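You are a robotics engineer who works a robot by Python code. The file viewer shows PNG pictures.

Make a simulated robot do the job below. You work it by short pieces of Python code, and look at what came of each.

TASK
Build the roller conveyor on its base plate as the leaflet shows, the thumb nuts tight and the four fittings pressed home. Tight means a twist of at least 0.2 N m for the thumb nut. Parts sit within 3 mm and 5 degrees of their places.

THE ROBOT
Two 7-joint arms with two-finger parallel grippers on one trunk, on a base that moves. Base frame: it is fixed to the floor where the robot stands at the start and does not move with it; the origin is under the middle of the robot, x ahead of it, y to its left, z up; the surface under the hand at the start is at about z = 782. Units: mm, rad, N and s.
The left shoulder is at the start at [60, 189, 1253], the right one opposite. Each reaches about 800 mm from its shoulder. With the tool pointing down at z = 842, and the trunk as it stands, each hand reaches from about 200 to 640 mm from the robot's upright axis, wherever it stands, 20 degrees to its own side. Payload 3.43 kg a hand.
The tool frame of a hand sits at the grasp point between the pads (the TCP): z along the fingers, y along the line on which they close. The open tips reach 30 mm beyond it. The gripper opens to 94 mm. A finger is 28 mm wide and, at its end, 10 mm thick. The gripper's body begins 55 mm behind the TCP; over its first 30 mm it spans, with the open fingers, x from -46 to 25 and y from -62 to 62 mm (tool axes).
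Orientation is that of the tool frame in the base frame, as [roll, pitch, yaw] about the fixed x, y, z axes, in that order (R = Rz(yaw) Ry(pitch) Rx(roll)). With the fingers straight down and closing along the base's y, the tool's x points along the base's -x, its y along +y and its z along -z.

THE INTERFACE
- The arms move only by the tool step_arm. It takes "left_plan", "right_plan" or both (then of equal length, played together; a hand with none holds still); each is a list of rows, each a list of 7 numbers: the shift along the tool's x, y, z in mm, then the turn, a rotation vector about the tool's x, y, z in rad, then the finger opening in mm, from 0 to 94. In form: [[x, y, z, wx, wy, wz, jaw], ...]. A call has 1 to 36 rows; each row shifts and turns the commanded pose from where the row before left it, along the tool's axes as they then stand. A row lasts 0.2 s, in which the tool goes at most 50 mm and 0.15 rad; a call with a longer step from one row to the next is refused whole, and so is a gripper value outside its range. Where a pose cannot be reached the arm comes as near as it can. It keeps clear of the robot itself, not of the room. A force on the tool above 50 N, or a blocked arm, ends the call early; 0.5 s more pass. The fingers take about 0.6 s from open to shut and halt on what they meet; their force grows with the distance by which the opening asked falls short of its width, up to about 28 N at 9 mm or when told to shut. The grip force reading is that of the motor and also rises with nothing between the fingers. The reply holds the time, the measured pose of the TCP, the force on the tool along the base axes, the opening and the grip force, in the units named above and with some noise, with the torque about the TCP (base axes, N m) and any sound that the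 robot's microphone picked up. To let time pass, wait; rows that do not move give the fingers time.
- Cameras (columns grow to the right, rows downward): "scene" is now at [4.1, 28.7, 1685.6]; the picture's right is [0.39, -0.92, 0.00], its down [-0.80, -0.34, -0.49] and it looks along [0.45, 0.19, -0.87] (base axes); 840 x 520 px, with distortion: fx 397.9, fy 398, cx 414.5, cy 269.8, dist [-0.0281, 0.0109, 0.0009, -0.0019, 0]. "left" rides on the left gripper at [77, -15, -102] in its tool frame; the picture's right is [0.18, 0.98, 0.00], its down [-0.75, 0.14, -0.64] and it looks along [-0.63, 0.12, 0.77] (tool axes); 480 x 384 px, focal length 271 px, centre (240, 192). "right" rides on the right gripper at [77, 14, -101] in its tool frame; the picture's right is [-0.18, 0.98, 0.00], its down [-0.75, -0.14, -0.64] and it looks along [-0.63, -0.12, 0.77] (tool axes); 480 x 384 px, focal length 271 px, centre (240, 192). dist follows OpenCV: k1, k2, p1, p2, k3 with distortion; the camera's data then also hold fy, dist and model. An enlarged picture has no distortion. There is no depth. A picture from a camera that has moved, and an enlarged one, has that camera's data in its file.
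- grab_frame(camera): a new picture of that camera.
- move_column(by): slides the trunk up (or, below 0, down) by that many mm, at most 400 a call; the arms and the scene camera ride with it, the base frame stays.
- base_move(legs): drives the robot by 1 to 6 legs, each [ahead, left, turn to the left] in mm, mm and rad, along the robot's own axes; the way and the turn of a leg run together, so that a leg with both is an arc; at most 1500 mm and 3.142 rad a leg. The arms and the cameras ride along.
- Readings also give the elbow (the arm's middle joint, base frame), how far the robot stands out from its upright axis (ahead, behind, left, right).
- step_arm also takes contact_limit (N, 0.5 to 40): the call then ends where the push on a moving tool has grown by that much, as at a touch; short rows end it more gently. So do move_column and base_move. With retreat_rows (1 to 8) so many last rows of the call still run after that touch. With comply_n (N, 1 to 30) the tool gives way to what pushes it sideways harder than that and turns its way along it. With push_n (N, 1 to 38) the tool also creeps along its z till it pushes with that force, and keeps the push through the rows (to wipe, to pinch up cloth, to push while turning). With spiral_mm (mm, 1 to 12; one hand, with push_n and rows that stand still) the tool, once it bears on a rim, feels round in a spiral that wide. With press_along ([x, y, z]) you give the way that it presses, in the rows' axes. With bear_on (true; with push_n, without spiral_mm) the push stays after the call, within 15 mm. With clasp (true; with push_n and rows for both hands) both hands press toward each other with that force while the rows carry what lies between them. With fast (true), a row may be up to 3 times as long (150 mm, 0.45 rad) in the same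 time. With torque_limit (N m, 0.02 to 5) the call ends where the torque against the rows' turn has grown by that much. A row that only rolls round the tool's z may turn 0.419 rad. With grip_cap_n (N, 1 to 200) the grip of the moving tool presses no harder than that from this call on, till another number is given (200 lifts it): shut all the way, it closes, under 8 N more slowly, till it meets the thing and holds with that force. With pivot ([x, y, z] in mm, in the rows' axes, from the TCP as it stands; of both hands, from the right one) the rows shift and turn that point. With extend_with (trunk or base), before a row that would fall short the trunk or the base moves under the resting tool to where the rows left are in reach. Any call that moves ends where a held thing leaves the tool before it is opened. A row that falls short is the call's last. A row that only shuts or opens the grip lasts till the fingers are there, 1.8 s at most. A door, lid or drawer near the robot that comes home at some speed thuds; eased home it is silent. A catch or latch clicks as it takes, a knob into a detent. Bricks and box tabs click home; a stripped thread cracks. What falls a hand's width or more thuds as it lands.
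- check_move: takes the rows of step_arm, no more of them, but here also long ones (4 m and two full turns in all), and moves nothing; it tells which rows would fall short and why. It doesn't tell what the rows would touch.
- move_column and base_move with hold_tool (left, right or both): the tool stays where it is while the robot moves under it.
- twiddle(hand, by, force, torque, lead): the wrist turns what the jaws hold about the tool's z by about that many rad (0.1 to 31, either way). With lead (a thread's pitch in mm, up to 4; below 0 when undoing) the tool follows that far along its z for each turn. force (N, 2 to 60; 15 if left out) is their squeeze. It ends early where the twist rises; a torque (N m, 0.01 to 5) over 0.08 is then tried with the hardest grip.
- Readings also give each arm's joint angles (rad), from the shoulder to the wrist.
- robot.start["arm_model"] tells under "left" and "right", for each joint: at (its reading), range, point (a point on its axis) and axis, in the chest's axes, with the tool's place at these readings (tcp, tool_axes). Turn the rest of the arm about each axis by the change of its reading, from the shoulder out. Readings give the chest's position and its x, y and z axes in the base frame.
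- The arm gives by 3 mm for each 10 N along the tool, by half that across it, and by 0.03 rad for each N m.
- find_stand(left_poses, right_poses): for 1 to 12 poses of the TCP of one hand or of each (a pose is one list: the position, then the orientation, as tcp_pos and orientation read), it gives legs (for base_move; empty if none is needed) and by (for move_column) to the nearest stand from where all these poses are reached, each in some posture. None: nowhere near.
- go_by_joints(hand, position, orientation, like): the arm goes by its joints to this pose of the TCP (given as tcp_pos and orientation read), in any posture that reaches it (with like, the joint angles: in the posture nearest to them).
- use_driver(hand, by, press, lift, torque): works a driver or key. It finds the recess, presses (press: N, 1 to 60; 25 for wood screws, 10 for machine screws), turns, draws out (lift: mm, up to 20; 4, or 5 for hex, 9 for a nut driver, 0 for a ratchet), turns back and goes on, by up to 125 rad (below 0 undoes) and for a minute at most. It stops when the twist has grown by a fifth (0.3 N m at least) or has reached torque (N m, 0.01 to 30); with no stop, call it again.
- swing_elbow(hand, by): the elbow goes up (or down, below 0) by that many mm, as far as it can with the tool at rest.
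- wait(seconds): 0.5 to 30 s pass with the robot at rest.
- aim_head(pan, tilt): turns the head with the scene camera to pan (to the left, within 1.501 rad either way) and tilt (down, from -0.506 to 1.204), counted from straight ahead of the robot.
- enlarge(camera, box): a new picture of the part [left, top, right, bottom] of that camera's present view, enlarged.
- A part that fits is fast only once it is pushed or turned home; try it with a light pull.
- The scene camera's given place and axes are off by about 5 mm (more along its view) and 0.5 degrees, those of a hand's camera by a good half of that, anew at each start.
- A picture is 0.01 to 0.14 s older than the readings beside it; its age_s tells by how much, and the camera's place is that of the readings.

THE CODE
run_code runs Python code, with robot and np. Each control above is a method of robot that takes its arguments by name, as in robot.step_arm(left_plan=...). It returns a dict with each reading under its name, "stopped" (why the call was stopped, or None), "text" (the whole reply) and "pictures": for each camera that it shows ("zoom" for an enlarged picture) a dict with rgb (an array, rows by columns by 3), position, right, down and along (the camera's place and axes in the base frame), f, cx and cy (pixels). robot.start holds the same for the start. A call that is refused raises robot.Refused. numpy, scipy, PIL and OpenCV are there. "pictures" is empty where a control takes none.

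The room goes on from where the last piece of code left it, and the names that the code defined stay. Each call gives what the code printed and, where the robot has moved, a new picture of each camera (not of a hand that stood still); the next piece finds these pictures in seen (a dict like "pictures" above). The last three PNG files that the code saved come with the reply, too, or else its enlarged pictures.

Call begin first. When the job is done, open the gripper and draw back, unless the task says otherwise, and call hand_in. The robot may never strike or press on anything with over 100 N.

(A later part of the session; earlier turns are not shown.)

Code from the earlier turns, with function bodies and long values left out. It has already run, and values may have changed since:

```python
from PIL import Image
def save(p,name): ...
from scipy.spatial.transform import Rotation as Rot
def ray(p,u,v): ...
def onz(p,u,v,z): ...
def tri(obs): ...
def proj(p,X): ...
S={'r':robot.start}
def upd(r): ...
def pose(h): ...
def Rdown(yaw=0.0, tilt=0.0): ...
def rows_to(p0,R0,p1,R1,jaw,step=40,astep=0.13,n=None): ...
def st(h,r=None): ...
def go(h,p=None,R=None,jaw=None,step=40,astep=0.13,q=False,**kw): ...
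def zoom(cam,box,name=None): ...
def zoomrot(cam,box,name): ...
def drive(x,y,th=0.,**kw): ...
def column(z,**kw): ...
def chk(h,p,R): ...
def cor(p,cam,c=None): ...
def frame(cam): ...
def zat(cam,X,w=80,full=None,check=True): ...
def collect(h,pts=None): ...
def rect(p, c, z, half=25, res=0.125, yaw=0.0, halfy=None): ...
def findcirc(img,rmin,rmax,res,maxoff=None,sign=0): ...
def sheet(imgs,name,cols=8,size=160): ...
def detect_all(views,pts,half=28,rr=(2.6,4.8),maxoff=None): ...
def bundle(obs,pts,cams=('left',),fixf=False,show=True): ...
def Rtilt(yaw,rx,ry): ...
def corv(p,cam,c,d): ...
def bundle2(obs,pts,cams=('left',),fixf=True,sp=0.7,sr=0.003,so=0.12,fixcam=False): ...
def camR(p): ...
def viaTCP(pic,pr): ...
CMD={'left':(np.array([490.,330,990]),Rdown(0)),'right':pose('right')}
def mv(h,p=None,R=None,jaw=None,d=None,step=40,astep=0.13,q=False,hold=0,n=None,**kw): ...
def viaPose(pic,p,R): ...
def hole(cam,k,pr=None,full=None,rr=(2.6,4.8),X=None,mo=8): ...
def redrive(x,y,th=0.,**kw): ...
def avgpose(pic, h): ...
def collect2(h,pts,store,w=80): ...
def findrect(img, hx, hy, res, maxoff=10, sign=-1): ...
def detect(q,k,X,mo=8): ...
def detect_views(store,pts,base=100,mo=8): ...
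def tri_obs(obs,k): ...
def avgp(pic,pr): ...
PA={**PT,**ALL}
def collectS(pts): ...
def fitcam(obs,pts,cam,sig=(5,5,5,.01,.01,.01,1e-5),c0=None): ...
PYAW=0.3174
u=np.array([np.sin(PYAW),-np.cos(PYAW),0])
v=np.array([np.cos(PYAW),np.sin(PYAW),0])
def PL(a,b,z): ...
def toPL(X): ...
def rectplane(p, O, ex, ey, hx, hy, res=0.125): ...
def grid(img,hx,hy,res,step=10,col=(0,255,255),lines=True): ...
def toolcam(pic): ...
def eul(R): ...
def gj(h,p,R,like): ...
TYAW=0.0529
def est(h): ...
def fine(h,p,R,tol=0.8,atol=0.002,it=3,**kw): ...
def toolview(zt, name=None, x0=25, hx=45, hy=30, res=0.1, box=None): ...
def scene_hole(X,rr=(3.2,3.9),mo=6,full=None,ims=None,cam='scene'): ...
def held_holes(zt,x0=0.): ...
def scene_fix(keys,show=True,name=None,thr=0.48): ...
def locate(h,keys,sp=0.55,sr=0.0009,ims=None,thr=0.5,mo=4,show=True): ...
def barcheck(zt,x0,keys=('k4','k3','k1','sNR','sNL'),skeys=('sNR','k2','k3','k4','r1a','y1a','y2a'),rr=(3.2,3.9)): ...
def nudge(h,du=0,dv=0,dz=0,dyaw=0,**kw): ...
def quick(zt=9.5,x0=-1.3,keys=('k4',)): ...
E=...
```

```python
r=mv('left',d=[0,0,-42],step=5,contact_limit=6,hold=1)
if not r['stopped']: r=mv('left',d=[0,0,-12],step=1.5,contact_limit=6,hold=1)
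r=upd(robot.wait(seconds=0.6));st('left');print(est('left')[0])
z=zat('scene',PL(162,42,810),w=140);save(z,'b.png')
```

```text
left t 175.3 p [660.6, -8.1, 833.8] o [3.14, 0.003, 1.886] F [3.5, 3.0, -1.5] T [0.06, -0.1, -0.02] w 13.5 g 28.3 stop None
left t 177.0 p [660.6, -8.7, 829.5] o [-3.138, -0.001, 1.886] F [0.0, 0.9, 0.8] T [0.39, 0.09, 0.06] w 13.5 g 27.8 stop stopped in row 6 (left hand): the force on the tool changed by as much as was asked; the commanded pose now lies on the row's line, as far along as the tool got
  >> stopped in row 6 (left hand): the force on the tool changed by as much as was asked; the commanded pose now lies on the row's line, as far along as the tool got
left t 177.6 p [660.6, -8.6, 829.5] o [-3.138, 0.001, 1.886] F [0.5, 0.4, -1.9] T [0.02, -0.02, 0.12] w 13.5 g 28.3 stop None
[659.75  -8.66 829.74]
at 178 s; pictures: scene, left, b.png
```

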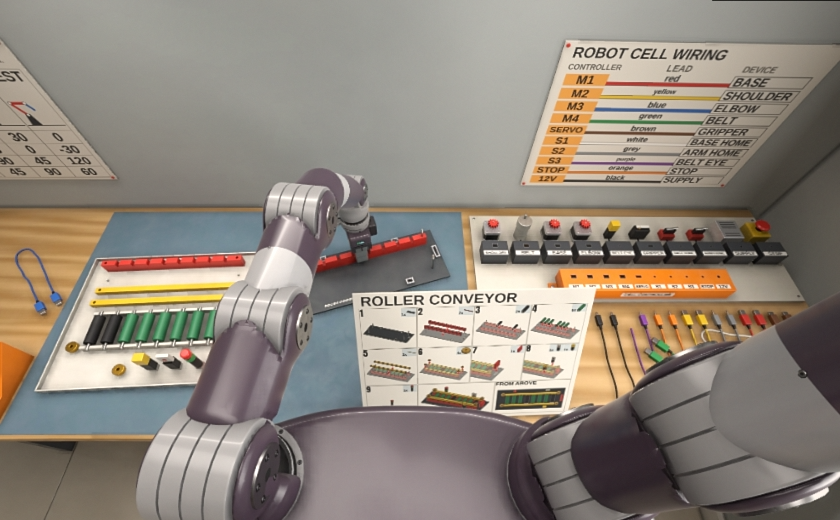

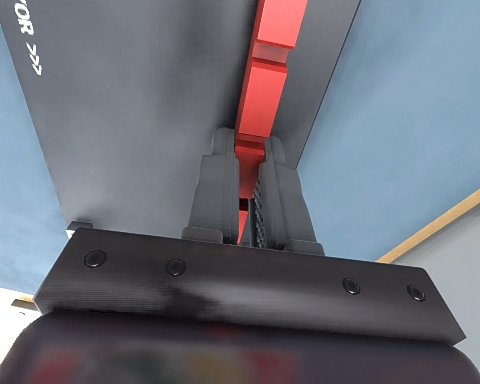

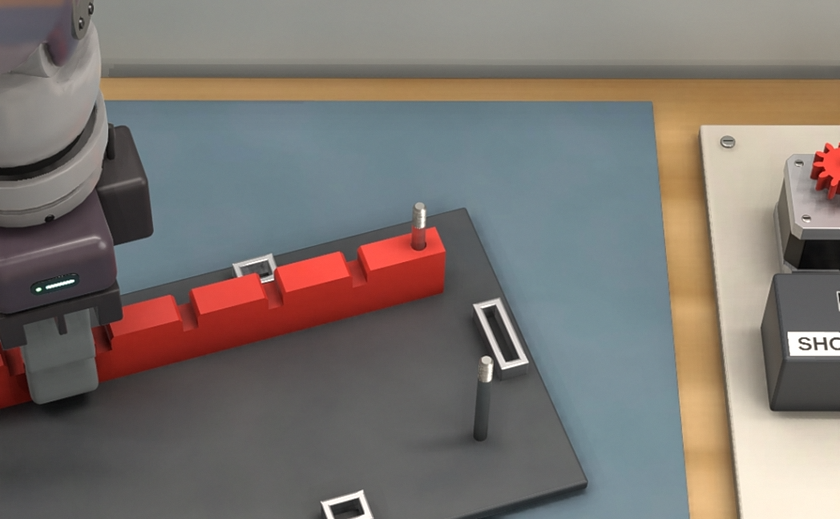

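```python
r=mv('left',d=[0,0,-1.5],n=2,hold=3)
r=mv('left',jaw=28,hold=2)
mv('left',d=[0,0,40],step=15,q=True)
mv('left',[590,100,960],q=True,hold=2)
mv('left',[540,250,1000],q=True,hold=2)
scene_fix(['sFR','sNR','k2','k3','k4','sNL','sFL','r1a','y1a','y2a'],name='a.png')
save(zat('scene',PL(0,0,810),w=200),'b.png')
```

```text
left t 178.7 p [660.7, -8.6, 829.4] o [-3.14, 0.001, 1.886] F [-0.9, -0.5, 2.0] T [0.16, 0.04, 0.04] w 13.5 g 28.0 stop None
left t 180.1 p [659.8, -8.4, 829.6] o [-3.138, 0.001, 1.886] F [0.3, -0.6, 0.8] T [-0.01, -0.03, 0.03] w 27.8 g 0.1 stop None
fix ['sFR', 'sNR', 'k3', 'k4', 'sNL', 'sFL'] 0.24 [0.48 0.05 0.12] [ 0.18 -0.19  0.13]
at 184 s; pictures: scene, left, a.png, b.png
```

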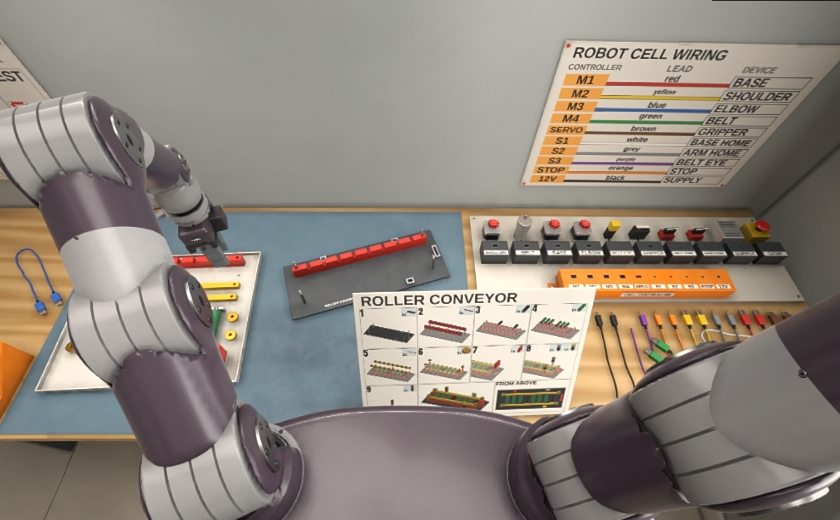

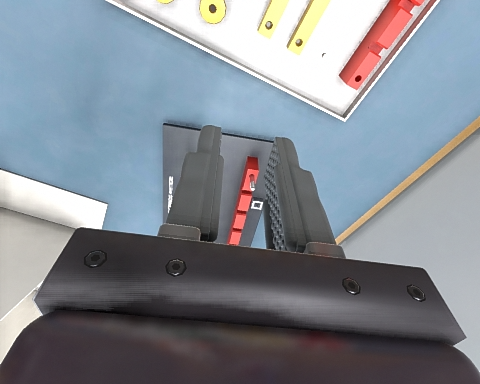

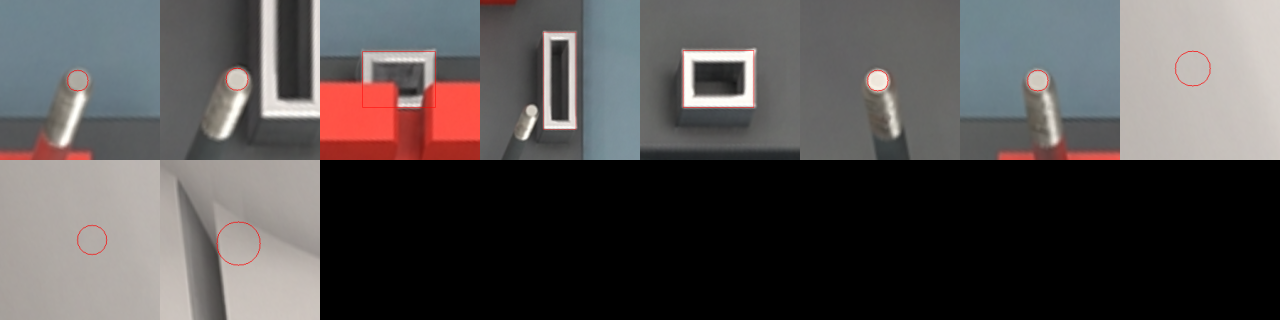

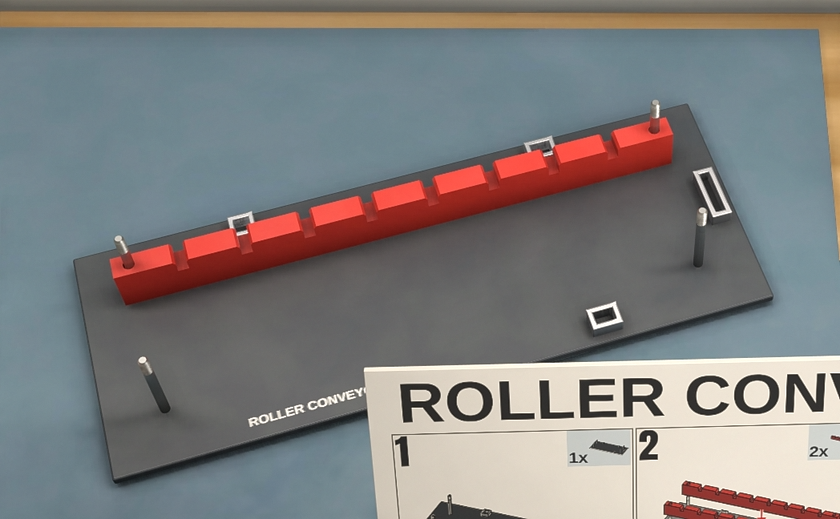

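```python
redrive(68,200)
c=(PA['r1a']+PA['r1b'])/2
mv('left',[c[0],c[1],950],Rdown(TYAW-np.pi/2),jaw=22,q=True)
fine('left',[c[0],c[1],856],Rdown(TYAW-np.pi/2))
toolview(856-815.4,'a.png',x0=20,hy=45)
toolview(856-797,'b.png',x0=20,hy=45);
```

```text
base [66.7, 199.2, -0.005] None chest [68.8, 194.3, 1196.6] t 186.7
fine err [0.21 1.22 0.89] [-1.3  -0.34 -2.15] j [0.148, 1.347, -0.115, 1.23, 0.002, 0.677, -1.672]
at 191 s; pictures: scene, right, left, a.png, b.png
```

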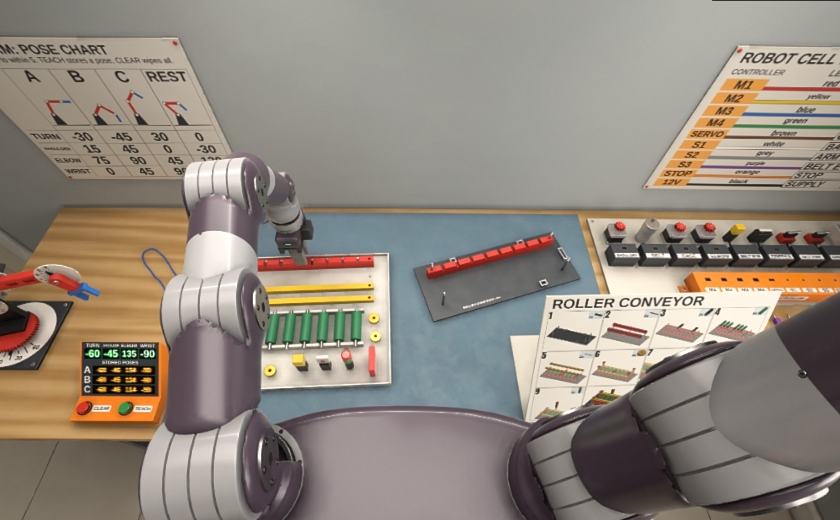

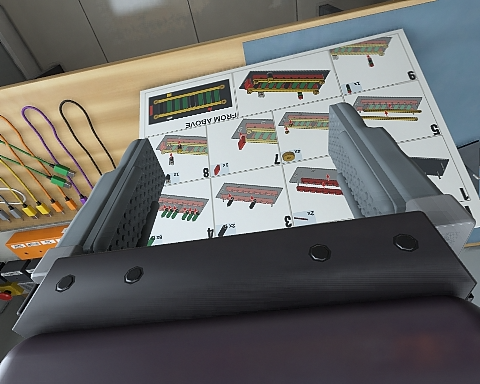

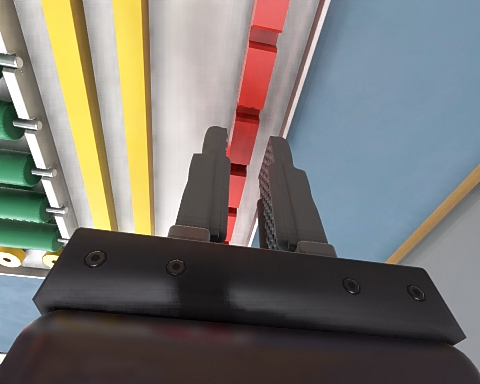

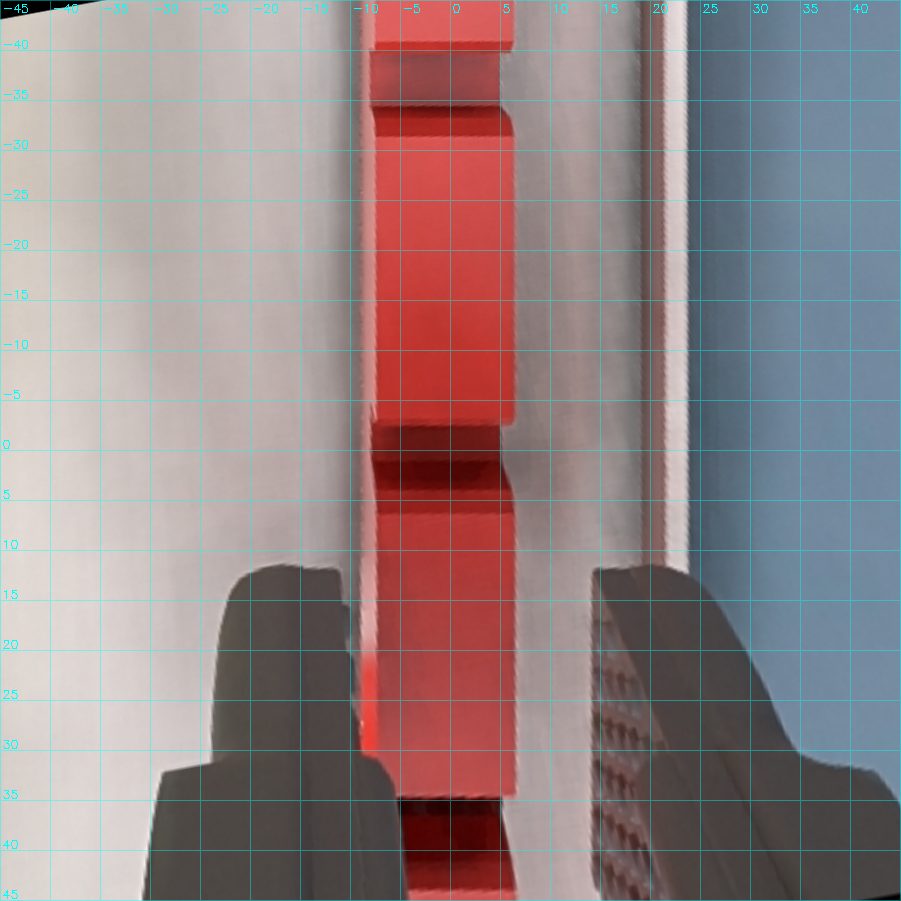

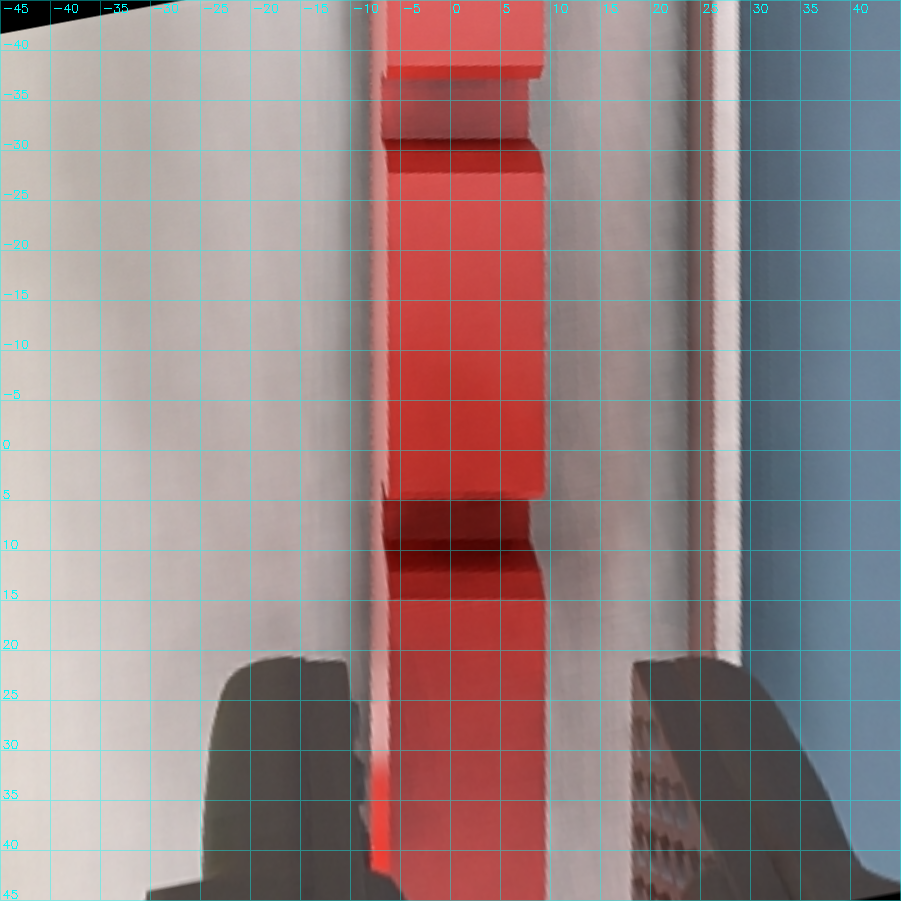

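```python
r=mv('left',[c[0]-0.4,c[1]-0.8,825.5],contact_limit=6,step=10,hold=1)
if not r['stopped']:
    r=mv('left',jaw=0,hold=3);pg,Rg=est('left');print('grip',pg,Rg.T@(c-pg))
    mv('left',d=[0,0,25],step=8,q=True)
    mv('left',[600,330,950],step=25,hold=1)
    toolview(10.1,'b.png',x0=20)
    redrive(68,-130)
    mv('left',PL(0,-42,930),Rdown(PYAW-np.pi/2),step=20,astep=0.08)
    mv('left',PL(-0.9,-42,889),step=10,hold=2)
    pe,Re,E,Y=barcheck(9.5,-1.0,keys=('k4','k2','k1'),skeys=('sFR','k3','k2','k4','y1a','y2a','sFL','sNL'))
```

```text
left t 192.7 p [636.2, 459.6, 826.5] o [-3.141, 0.0, 1.621] F [0.4, -0.1, -0.1] T [0.0, 0.06, 0.01] w 21.9 g 0.1 stop None
left t 193.9 p [635.6, 461.6, 827.9] o [-3.141, -0.001, 1.621] F [-0.4, 0.6, 0.4] T [0.37, 0.04, 0.08] w 13.7 g 27.8 stop None
grip [635.32 461.04 827.68] [ 0.3   0.17 12.24]
left t 197.0 p [602.3, 330.3, 951.1] o [-3.138, 0.0, 1.621] F [-0.2, 0.5, -1.3] T [0.02, -0.01, -0.02] w 13.7 g 28.6 stop None
base [69.5, -135.2, 0.001] None chest [71.6, -137.2, 1196.5] t 199.6
left t 201.0 p [579.3, -34.4, 929.9] o [3.141, -0.002, 1.883] F [-0.2, 0.4, -0.7] T [-0.01, 0.0, 0.02] w 13.7 g 28.0 stop None
left t 202.4 p [580.0, -34.6, 889.1] o [3.141, -0.002, 1.883] F [0.2, -0.2, -0.8] T [0.02, -0.02, 0.0] w 13.7 g 27.9 stop None
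locate [] [0. 0. 0.] [0. 0. 0.]
drop k3 2.03
fix ['sFR', 'k4', 'y1a', 'y2a'] 0.15 [ 0.06  0.16 -0.23] [ 0.21  0.29 -0.12]
tcp [ -2.37 -42.82 888.88] ends by hand [-163.49  -42.03  879.66] [160.71 -43.42 879.09] right hole by head [158.37 -44.97 879.09] 0.85
at 202 s; pictures: scene, right, left, b.png, a.png
```

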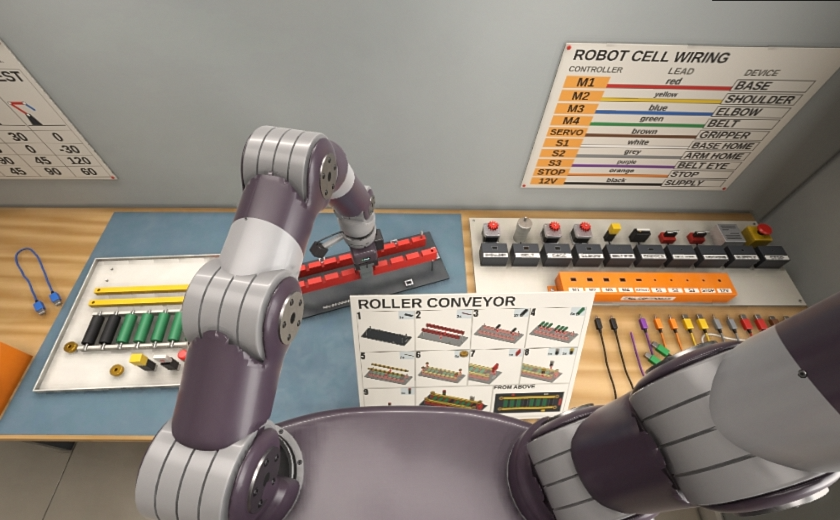

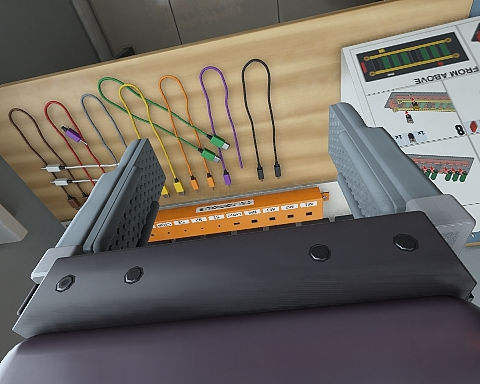

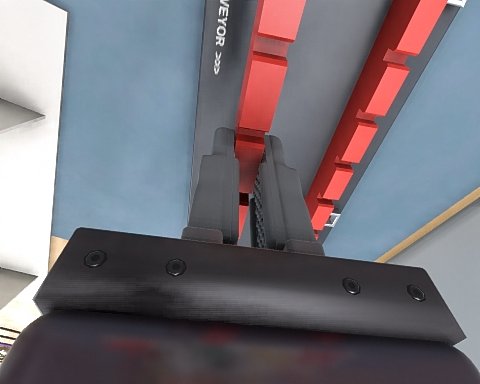

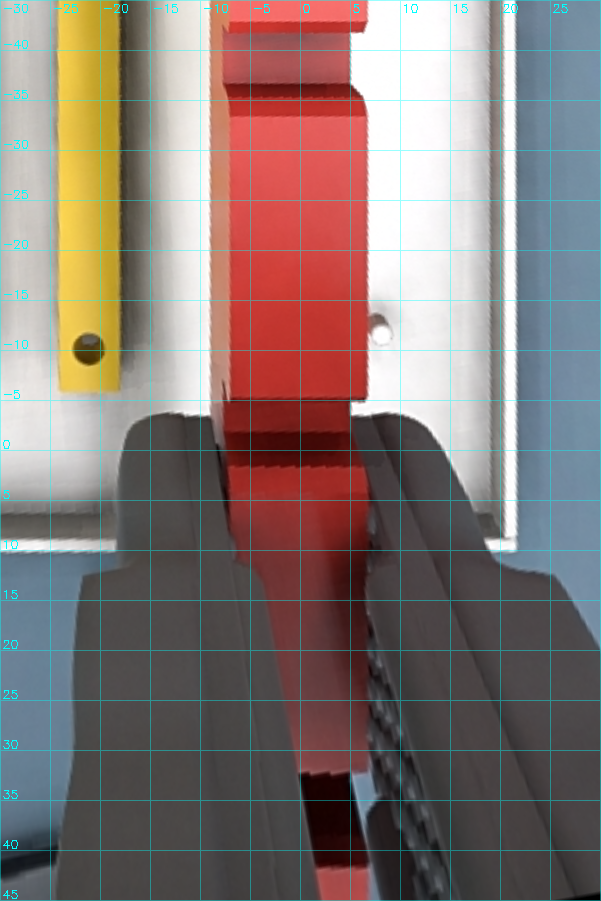

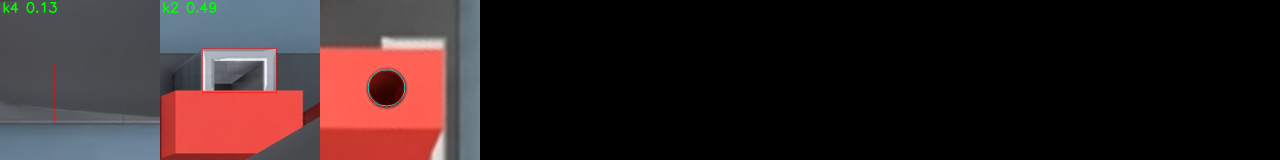

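```python
def bar_align(v0,zt,x0,keys,skeys,rr=(3.2,3.9),it=7,tol=0.6):
    for i in range(it):
        pe,Re=locate('left',keys,show=False) if keys else est('left')
        scene_fix(skeys,show=False)
        E=[toPL(pe+Re@np.array([x0+sx,0.05,zt])) for sx in(162.1,-162.1)]
        Y,s,o=scene_hole(pe+Re@np.array([x0-162.1,0,zt]),rr=rr);Y=toPL(Y)
        dd=(Y-E[1])[:2]*np.array([0.85,0.5]) if s>0.6 else np.zeros(2)
        eL=E[0][:2]+dd-[-162.1,v0];eR=E[1][:2]+dd-[162.1,v0]
        print(i,'errL',eL,'errR',eR,'head-hand',(Y-E[1])[:2],round(s,2),'z',E[0][2].round(1),E[1][2].round(1))
        if max(np.linalg.norm(eL),np.linalg.norm(eR))<tol+0.05*i: return True
        m=(eL+eR)/2;ya=(eR[1]-eL[1])/324.2
        if abs(ya)>0.003:
            nudge('left',0,0,0,-np.sign(ya)*0.03,hold=0) if False else None
            p,R=CMD['left'];sg=np.sign(ya)
            nudge('left',0,0,0,sg*0.04,hold=1);nudge('left',-m[0],-m[1],0,-sg*0.04-ya*0.8)
        else: nudge('left',-m[0]*0.9,-m[1]*0.9,0,0)
    return False
ok=bar_align(-42,11.8,0.4,(),('sFR','k4','y1a','y2a','sFL','sNL'))
```

```text
0 errL [-3.03 -0.06] errR [-3.03 -1.45] head-hand [-0.28  0.01] 0.85 z 877.4 876.8
1 errL [-0.62  0.65] errR [-0.62  0.48] head-hand [-0.61 -1.07] 0.85 z 876.2 878.3
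2 errL [ 0.15 -1.21] errR [ 0.14 -1.47] head-hand [-0.12 -0.12] 0.85 z 875.9 877.8
3 errL [0.44 0.18] errR [ 0.43 -0.24] head-hand [0.41 0.42] 0.85 z 874.9 876.8
at 205 s; pictures: scene, left, 656_zoom.png, 657_zoom.png, 659_zoom.png
```

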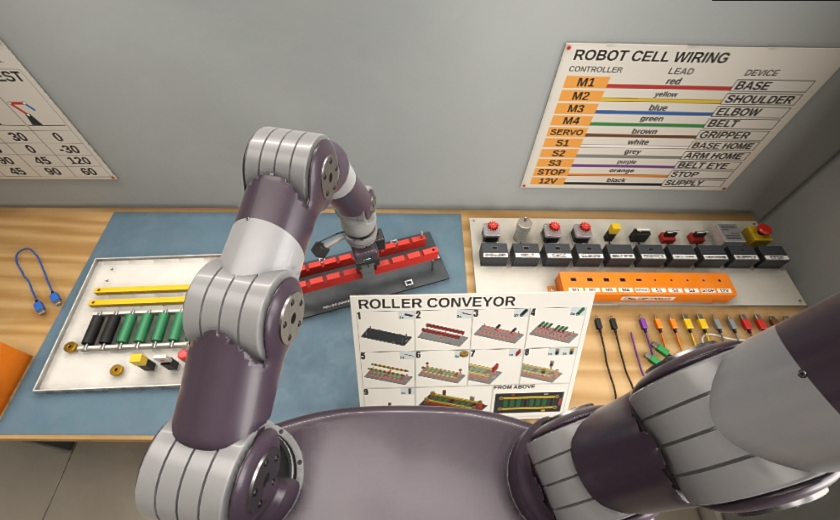

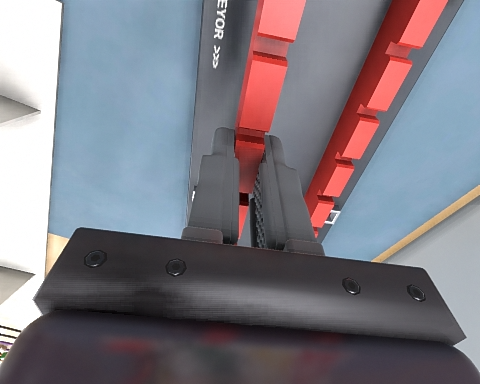

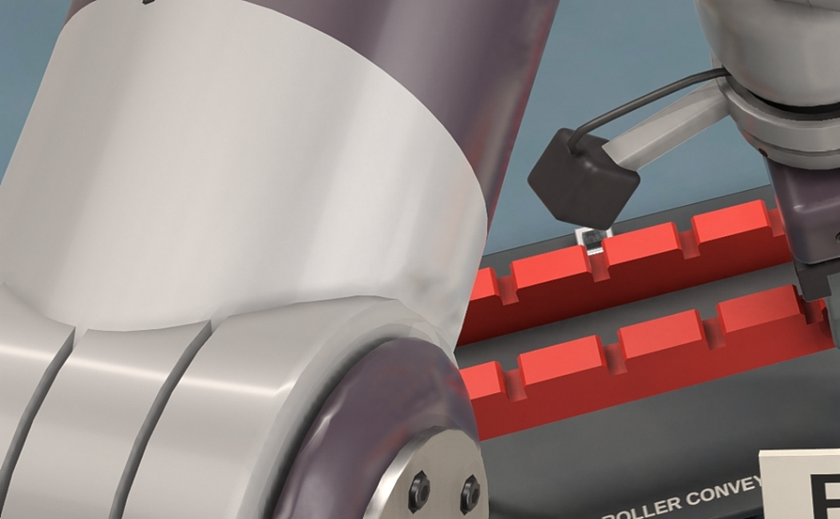

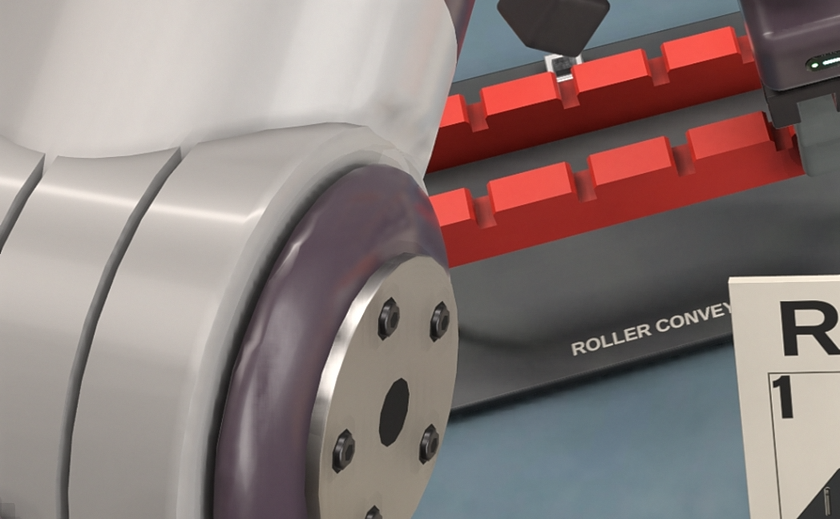

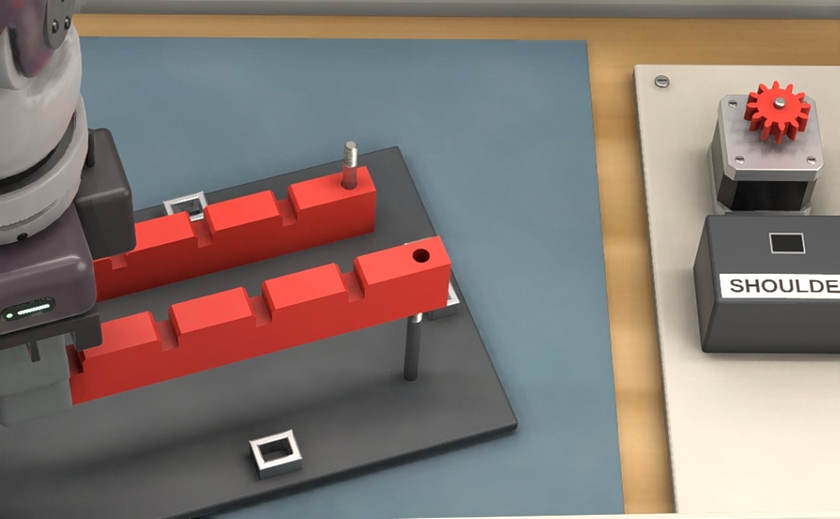

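```python
st('left')
r=mv('left',d=[0,0,-12],step=2,contact_limit=4,hold=1)
toolview(11.8,'a.png',x0=20)
save(zat('scene',PL(120,-42,850),w=140),'b.png')
```

```text
left t 205.0 p [581.6, -35.9, 886.7] o [3.137, 0.006, 1.888] F [-0.3, -0.4, -2.5] T [-0.03, 0.01, -0.02] w 13.7 g 28.2 stop None
left t 206.6 p [582.1, -37.3, 876.1] o [3.139, 0.003, 1.888] F [-0.4, 0.0, -1.0] T [0.02, -0.01, -0.01] w 13.7 g 28.2 stop None
at 207 s; pictures: scene, left, a.png, b.png
```

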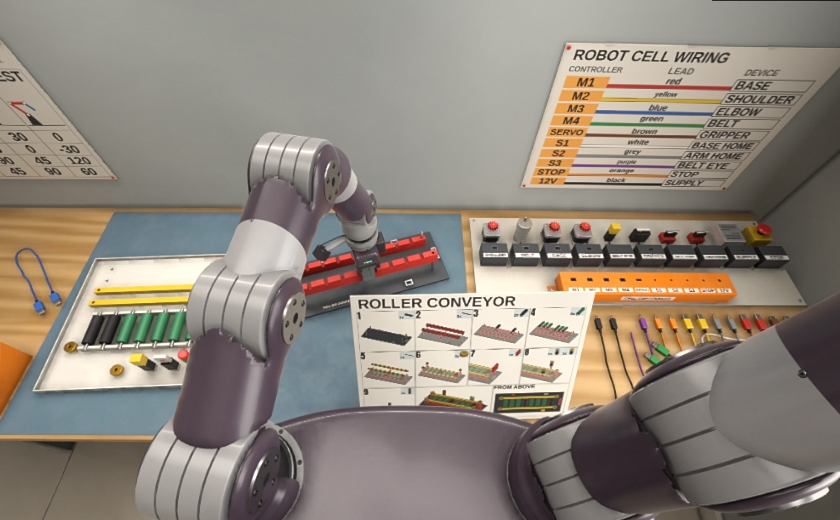

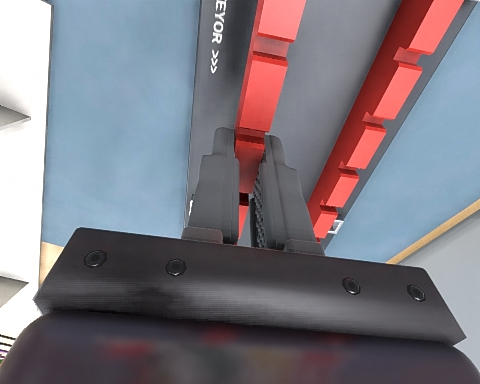

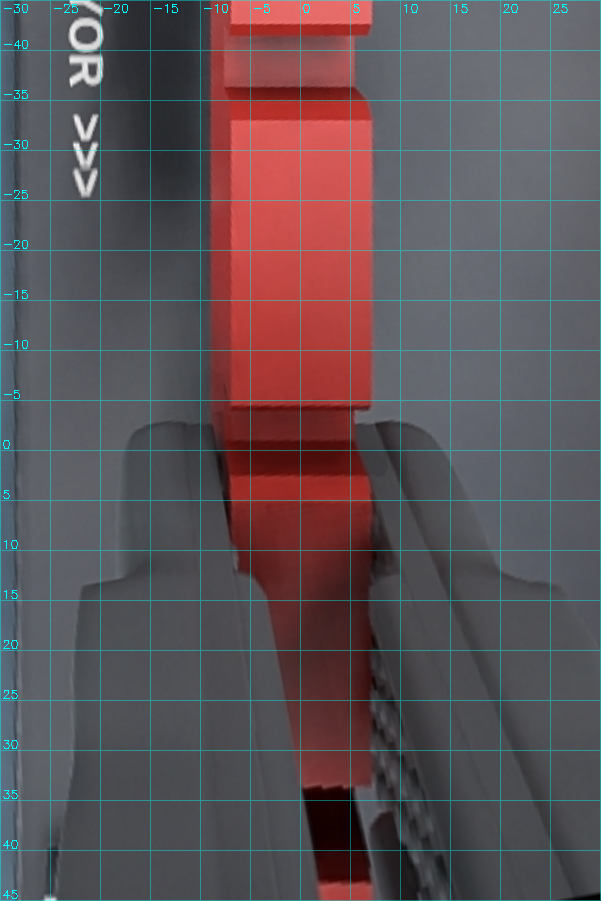

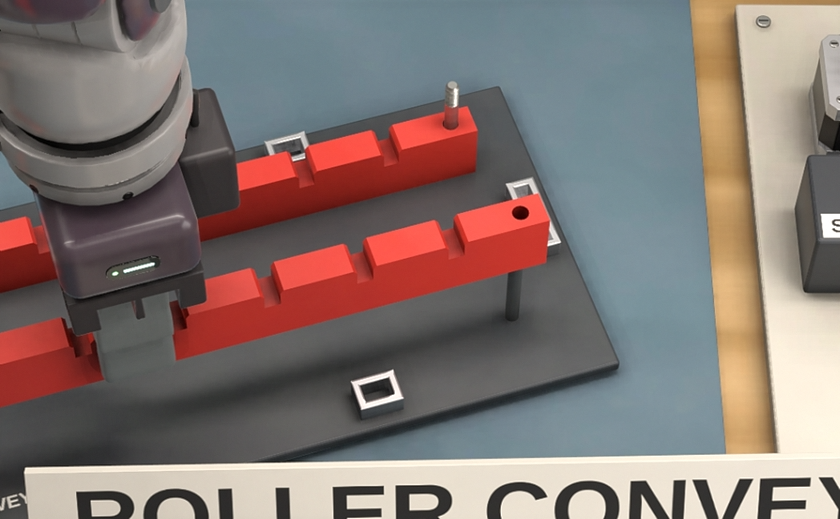

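```python
r=mv('left',d=[0,0,-39],step=5,contact_limit=7,hold=1)
if not r['stopped']: r=mv('left',d=[0,0,-10],step=1.5,contact_limit=6,hold=1)
z=pose('left')[0][2]
if z<833.5:
    r=mv('left',d=[0,0,-1.2],n=2,hold=3)
    r=mv('left',jaw=28,hold=2)
    mv('left',d=[0,0,45],step=15,q=True)
    mv('left',[590,100,960],q=True)
    mv('left',[500,300,1000],Rdown(0),q=True,hold=2)
    scene_fix(['sFR','sNR','k3','k4','sNL','sFL'],name='a.png')
    save(zat('scene',PL(0,0,810),w=200),'b.png')
```

```text
left t 208.7 p [581.3, -36.3, 838.2] o [3.138, 0.003, 1.888] F [-0.1, 0.1, -0.4] T [-0.02, -0.02, 0.0] w 13.7 g 28.5 stop None
left t 210.6 p [582.4, -36.9, 831.9] o [3.139, 0.004, 1.887] F [-0.4, -0.1, -0.6] T [0.14, 0.03, 0.0] w 13.7 g 27.9 stop stopped in row 7 (left hand): the force on the tool changed by as much as was asked; the commanded pose now lies on the row's line, as far along as the tool got
  >> stopped in row 7 (left hand): the force on the tool changed by as much as was asked; the commanded pose now lies on the row's line, as far along as the tool got
left t 211.6 p [580.5, -37.7, 832.3] o [3.139, 0.004, 1.887] F [-0.8, -0.1, 2.1] T [-0.16, 0.01, -0.09] w 13.7 g 28.1 stop None
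left t 212.6 p [582.1, -36.6, 831.3] o [3.139, 0.002, 1.887] F [0.2, 0.1, -0.8] T [0.02, 0.0, -0.02] w 28.0 g 0.1 stop None
fix ['sFR', 'sNR', 'k3', 'k4', 'sNL', 'sFL'] 0.28 [0.43 0.13 0.08] [ 0.29 -0.26 -0.03]
at 218 s; pictures: scene, left, a.png, b.png
```

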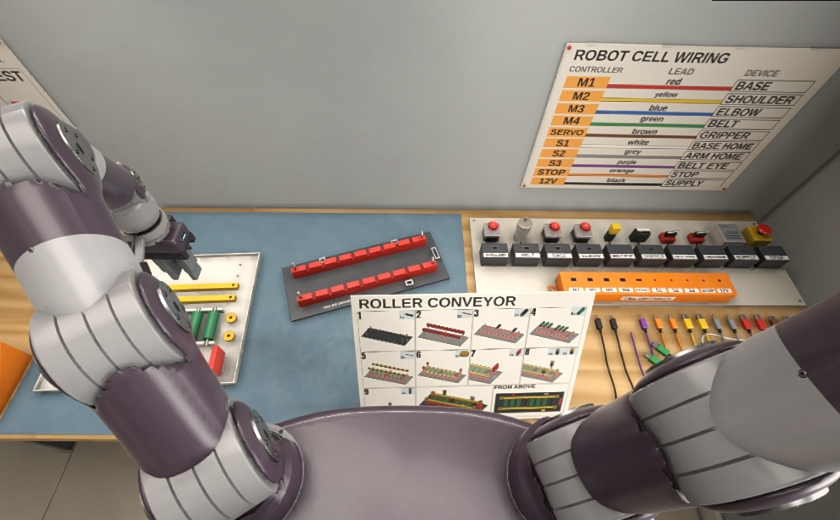

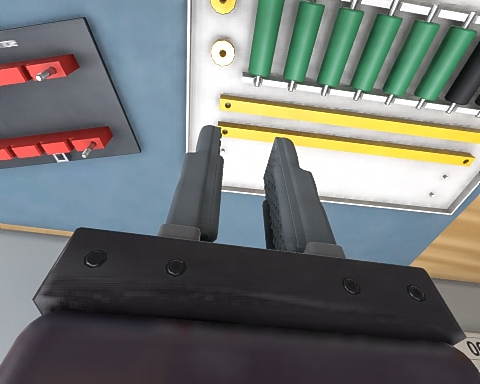

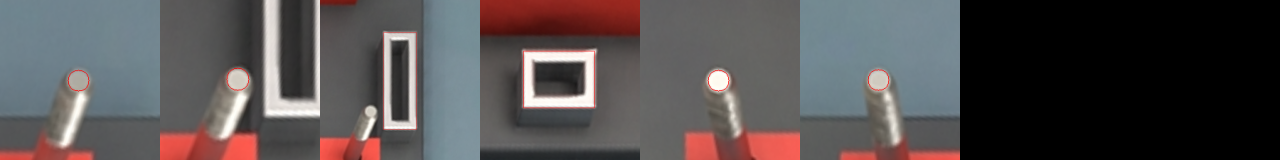

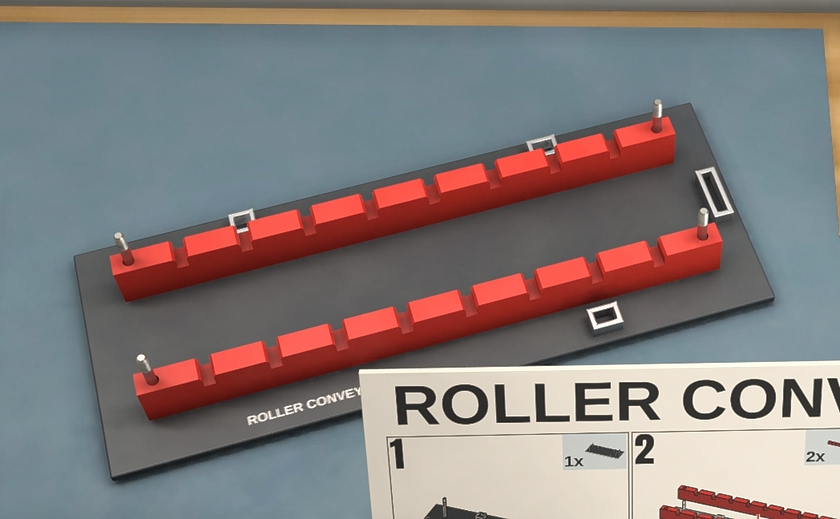

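```python
redrive(68,190)
tu=np.array([np.sin(TYAW),-np.cos(TYAW),0]);tv=np.array([np.cos(TYAW),np.sin(TYAW),0])
def wview(cam,c,z,hx,hy,yaw,name=None,res=0.15,step=10,pic=None):
    f=cor(frame(cam),cam);a=np.array([np.cos(yaw),np.sin(yaw),0]);b=np.array([-np.sin(yaw),np.cos(yaw),0]);C=np.array([c[0],c[1],z])
    W,H=(840,520) if cam=='scene' else (480,384)
    if pic is None:
        uv=proj(f,np.array([C+i*hx*a+j*hy*b for i in(-1,1) for j in(-1,1)]))
        pic=zoom(cam,[max(0,uv[:,0].min()),max(0,uv[:,1].min()),min(W,uv[:,0].max()),min(H,uv[:,1].max())])
        if cam!='scene': pic=avgpose(pic,cam)
    im,_=rect(cor(pic,cam),C,z,hx,res=res,yaw=yaw,halfy=hy)
    if name: Image.fromarray(grid(im,hy,hx,res,step)).save(name)
    return pic
RC=np.array([458,452,0.])
mv('left',[490,540,900],Rdown(TYAW),jaw=94,hold=3)
ra=wview('left',RC-114*tu,803,60,45,TYAW,'a.png')
mv('left',[460,500,900],Rdown(TYAW+1.57),hold=3)
rb=wview('left',RC-114*tu,803,60,45,TYAW,'b.png')
```

```text
base [69.6, 184.8, 0.004] None chest [70.5, 190.6, 1197.0] t 219.7
left t 221.2 p [490.7, 536.7, 902.2] o [3.136, -0.001, -3.091] F [-0.4, 0.2, 0.0] T [0.05, 0.05, 0.0] w 93.6 g 0.0 stop None
left t 224.5 p [460.9, 498.2, 903.0] o [-3.14, 0.003, -1.52] F [-0.6, 0.1, 0.1] T [-0.01, -0.02, 0.0] w 93.6 g 0.1 stop None
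at 225 s; pictures: scene, right, left, a.png, b.png
```

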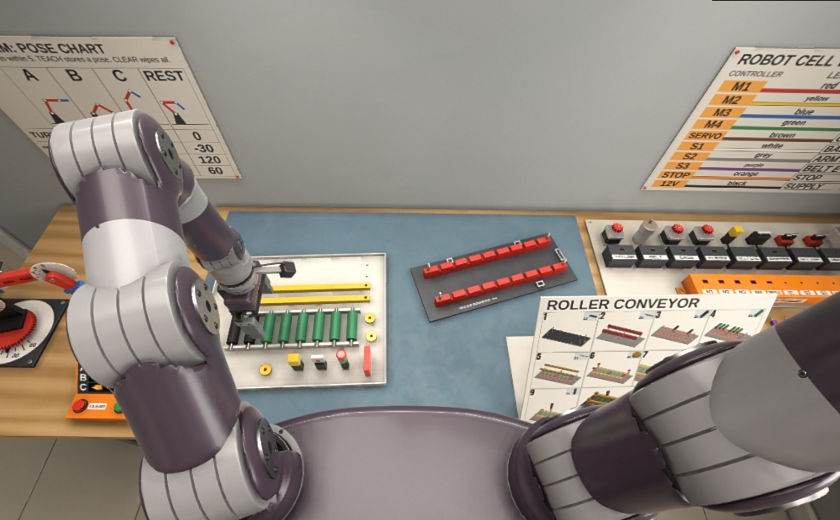

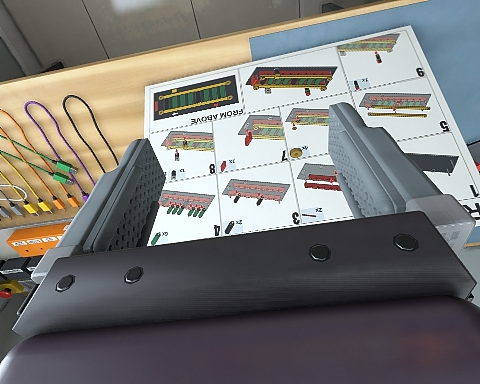

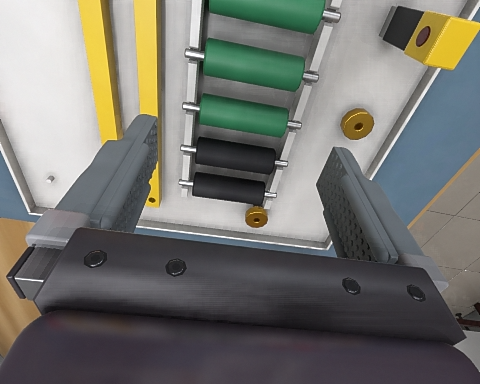

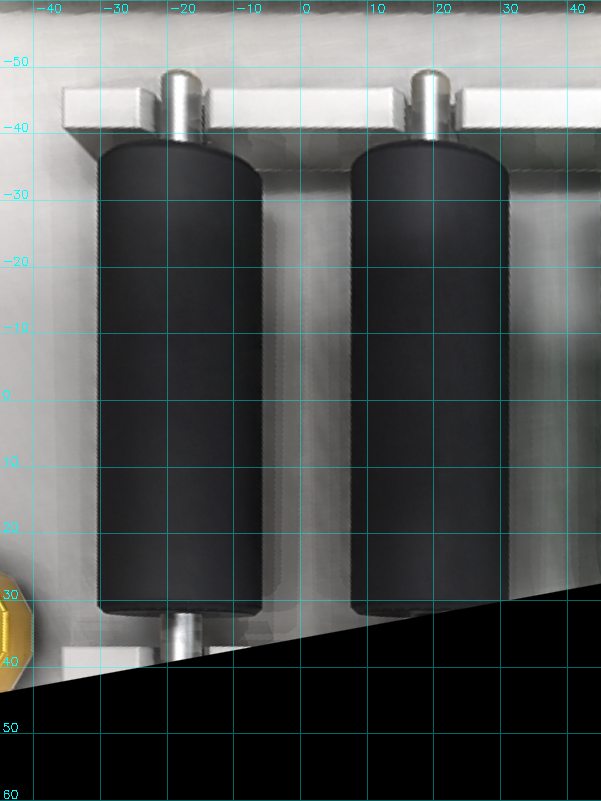

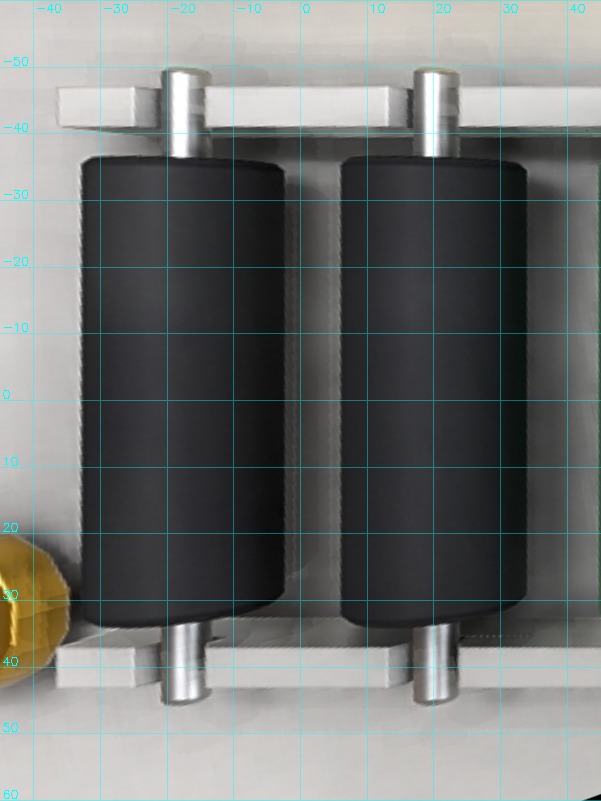

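```python
RC=np.array([458,452,0.])+0.7*tu+2.2*tv
def RP(i,z): return RC+(-133+38*i)*tu+np.array([0,0,z])
mv('left',RP(0,900),Rdown(TYAW),jaw=27.5,q=True)
fine('left',RP(0,852),Rdown(TYAW))
pe,Re=est('left')
toolview(pe[2]-801.5,'a.png',x0=20,hy=50,hx=45);
```

```text
fine err [ 1.39 -1.19 -0.91] [-2.21  2.59 -2.49] j [0.56, 0.941, 0.284, 1.677, 0.002, 0.243, -0.52]
at 231 s; pictures: scene, left, a.png
```

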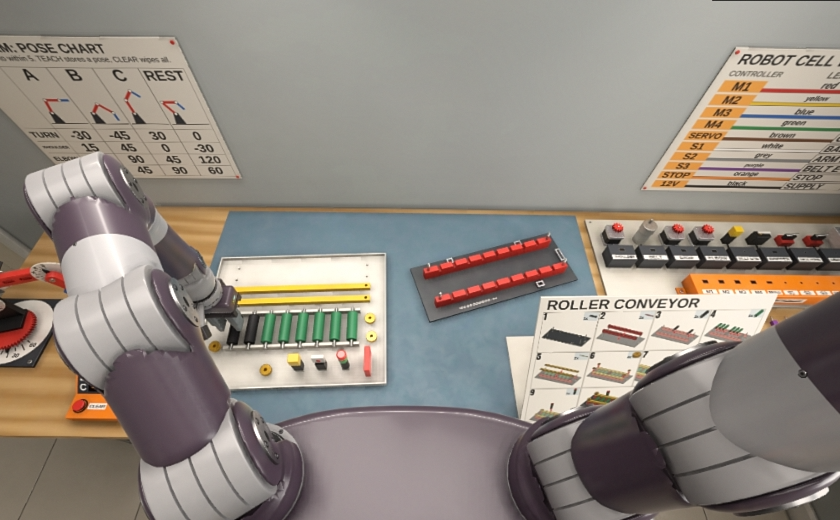

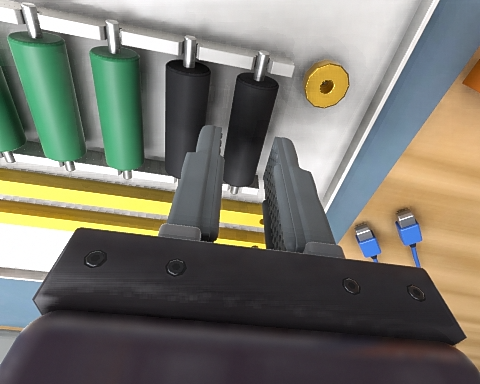

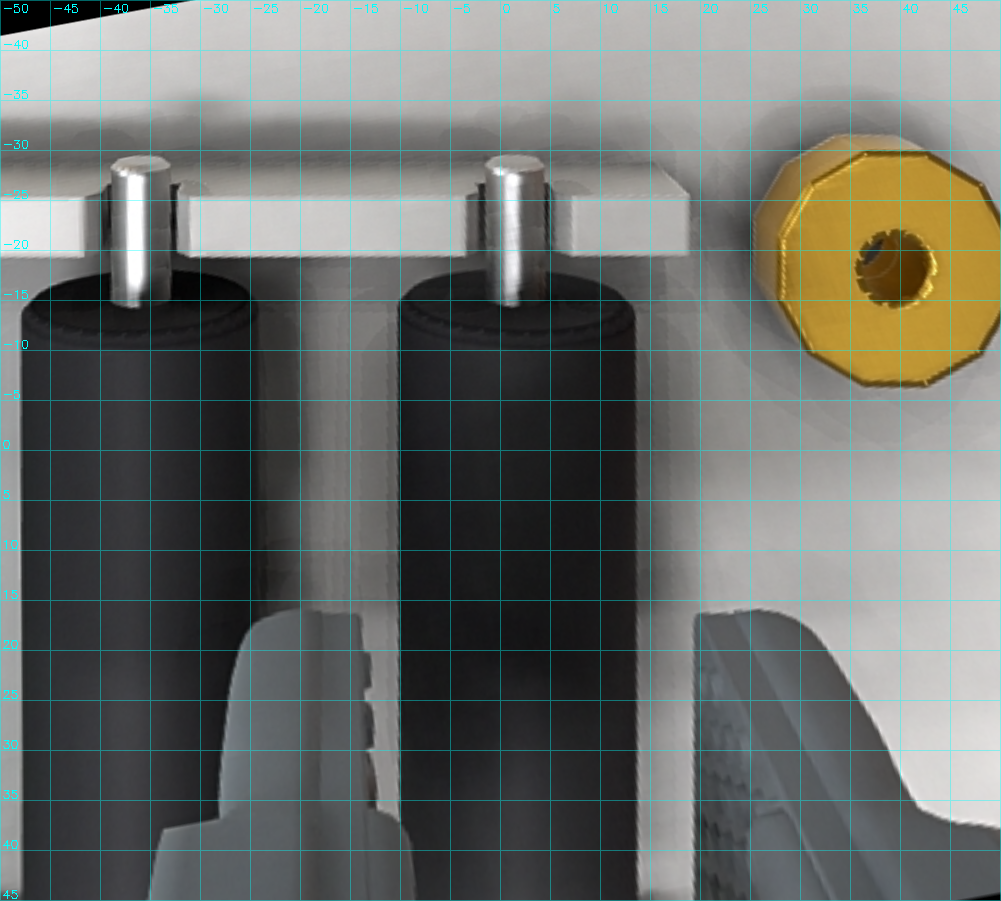

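```python
def tnudge(h,dx=0,dy=0,dz=0,**kw):
    p,R=CMD[h];return mv(h,p+R@np.array([dx,dy,dz],float),R,**{'q':True,'hold':2,**kw})
tnudge('left',0.9,1.5,14)
pe,Re=est('left');print(Re.T@(RP(0,800.5)-pe))
toolview(pe[2]-800.5,'a.png',x0=20,hy=50,hx=45)
r=mv('left',d=[0,0,824.5-pe[2]],contact_limit=5,step=5,hold=1)
if not r['stopped']:
    r=mv('left',jaw=0,hold=3);pg,Rg=est('left');print('grip',pg,Rg.T@(RP(0,800.5)-pg))
    mv('left',d=[0,0,25],step=6,q=True);mv('left',d=[0,0,60],step=20,hold=2)
    toolview(24,'b.png',x0=30,hx=35,hy=25)
```

```text
[-0.53 -0.19 36.57]
left t 232.9 p [452.4, 584.2, 824.2] o [-3.139, -0.002, -3.092] F [0.2, 0.2, 1.1] T [0.01, -0.01, -0.01] w 27.5 g 0.1 stop None
left t 234.1 p [452.2, 584.2, 824.4] o [-3.14, -0.004, -3.092] F [-0.2, 0.1, 0.3] T [0.0, 0.0, 0.03] w 22.6 g 28.2 stop None
grip [452.07 584.68 824.01] [-1.22 -0.47 23.51]
left t 236.7 p [451.8, 584.1, 908.5] o [-3.14, -0.004, -3.092] F [-0.7, 0.1, -0.4] T [-0.02, 0.0, -0.02] w 22.6 g 27.9 stop None
at 237 s; pictures: scene, left, a.png, b.png
```

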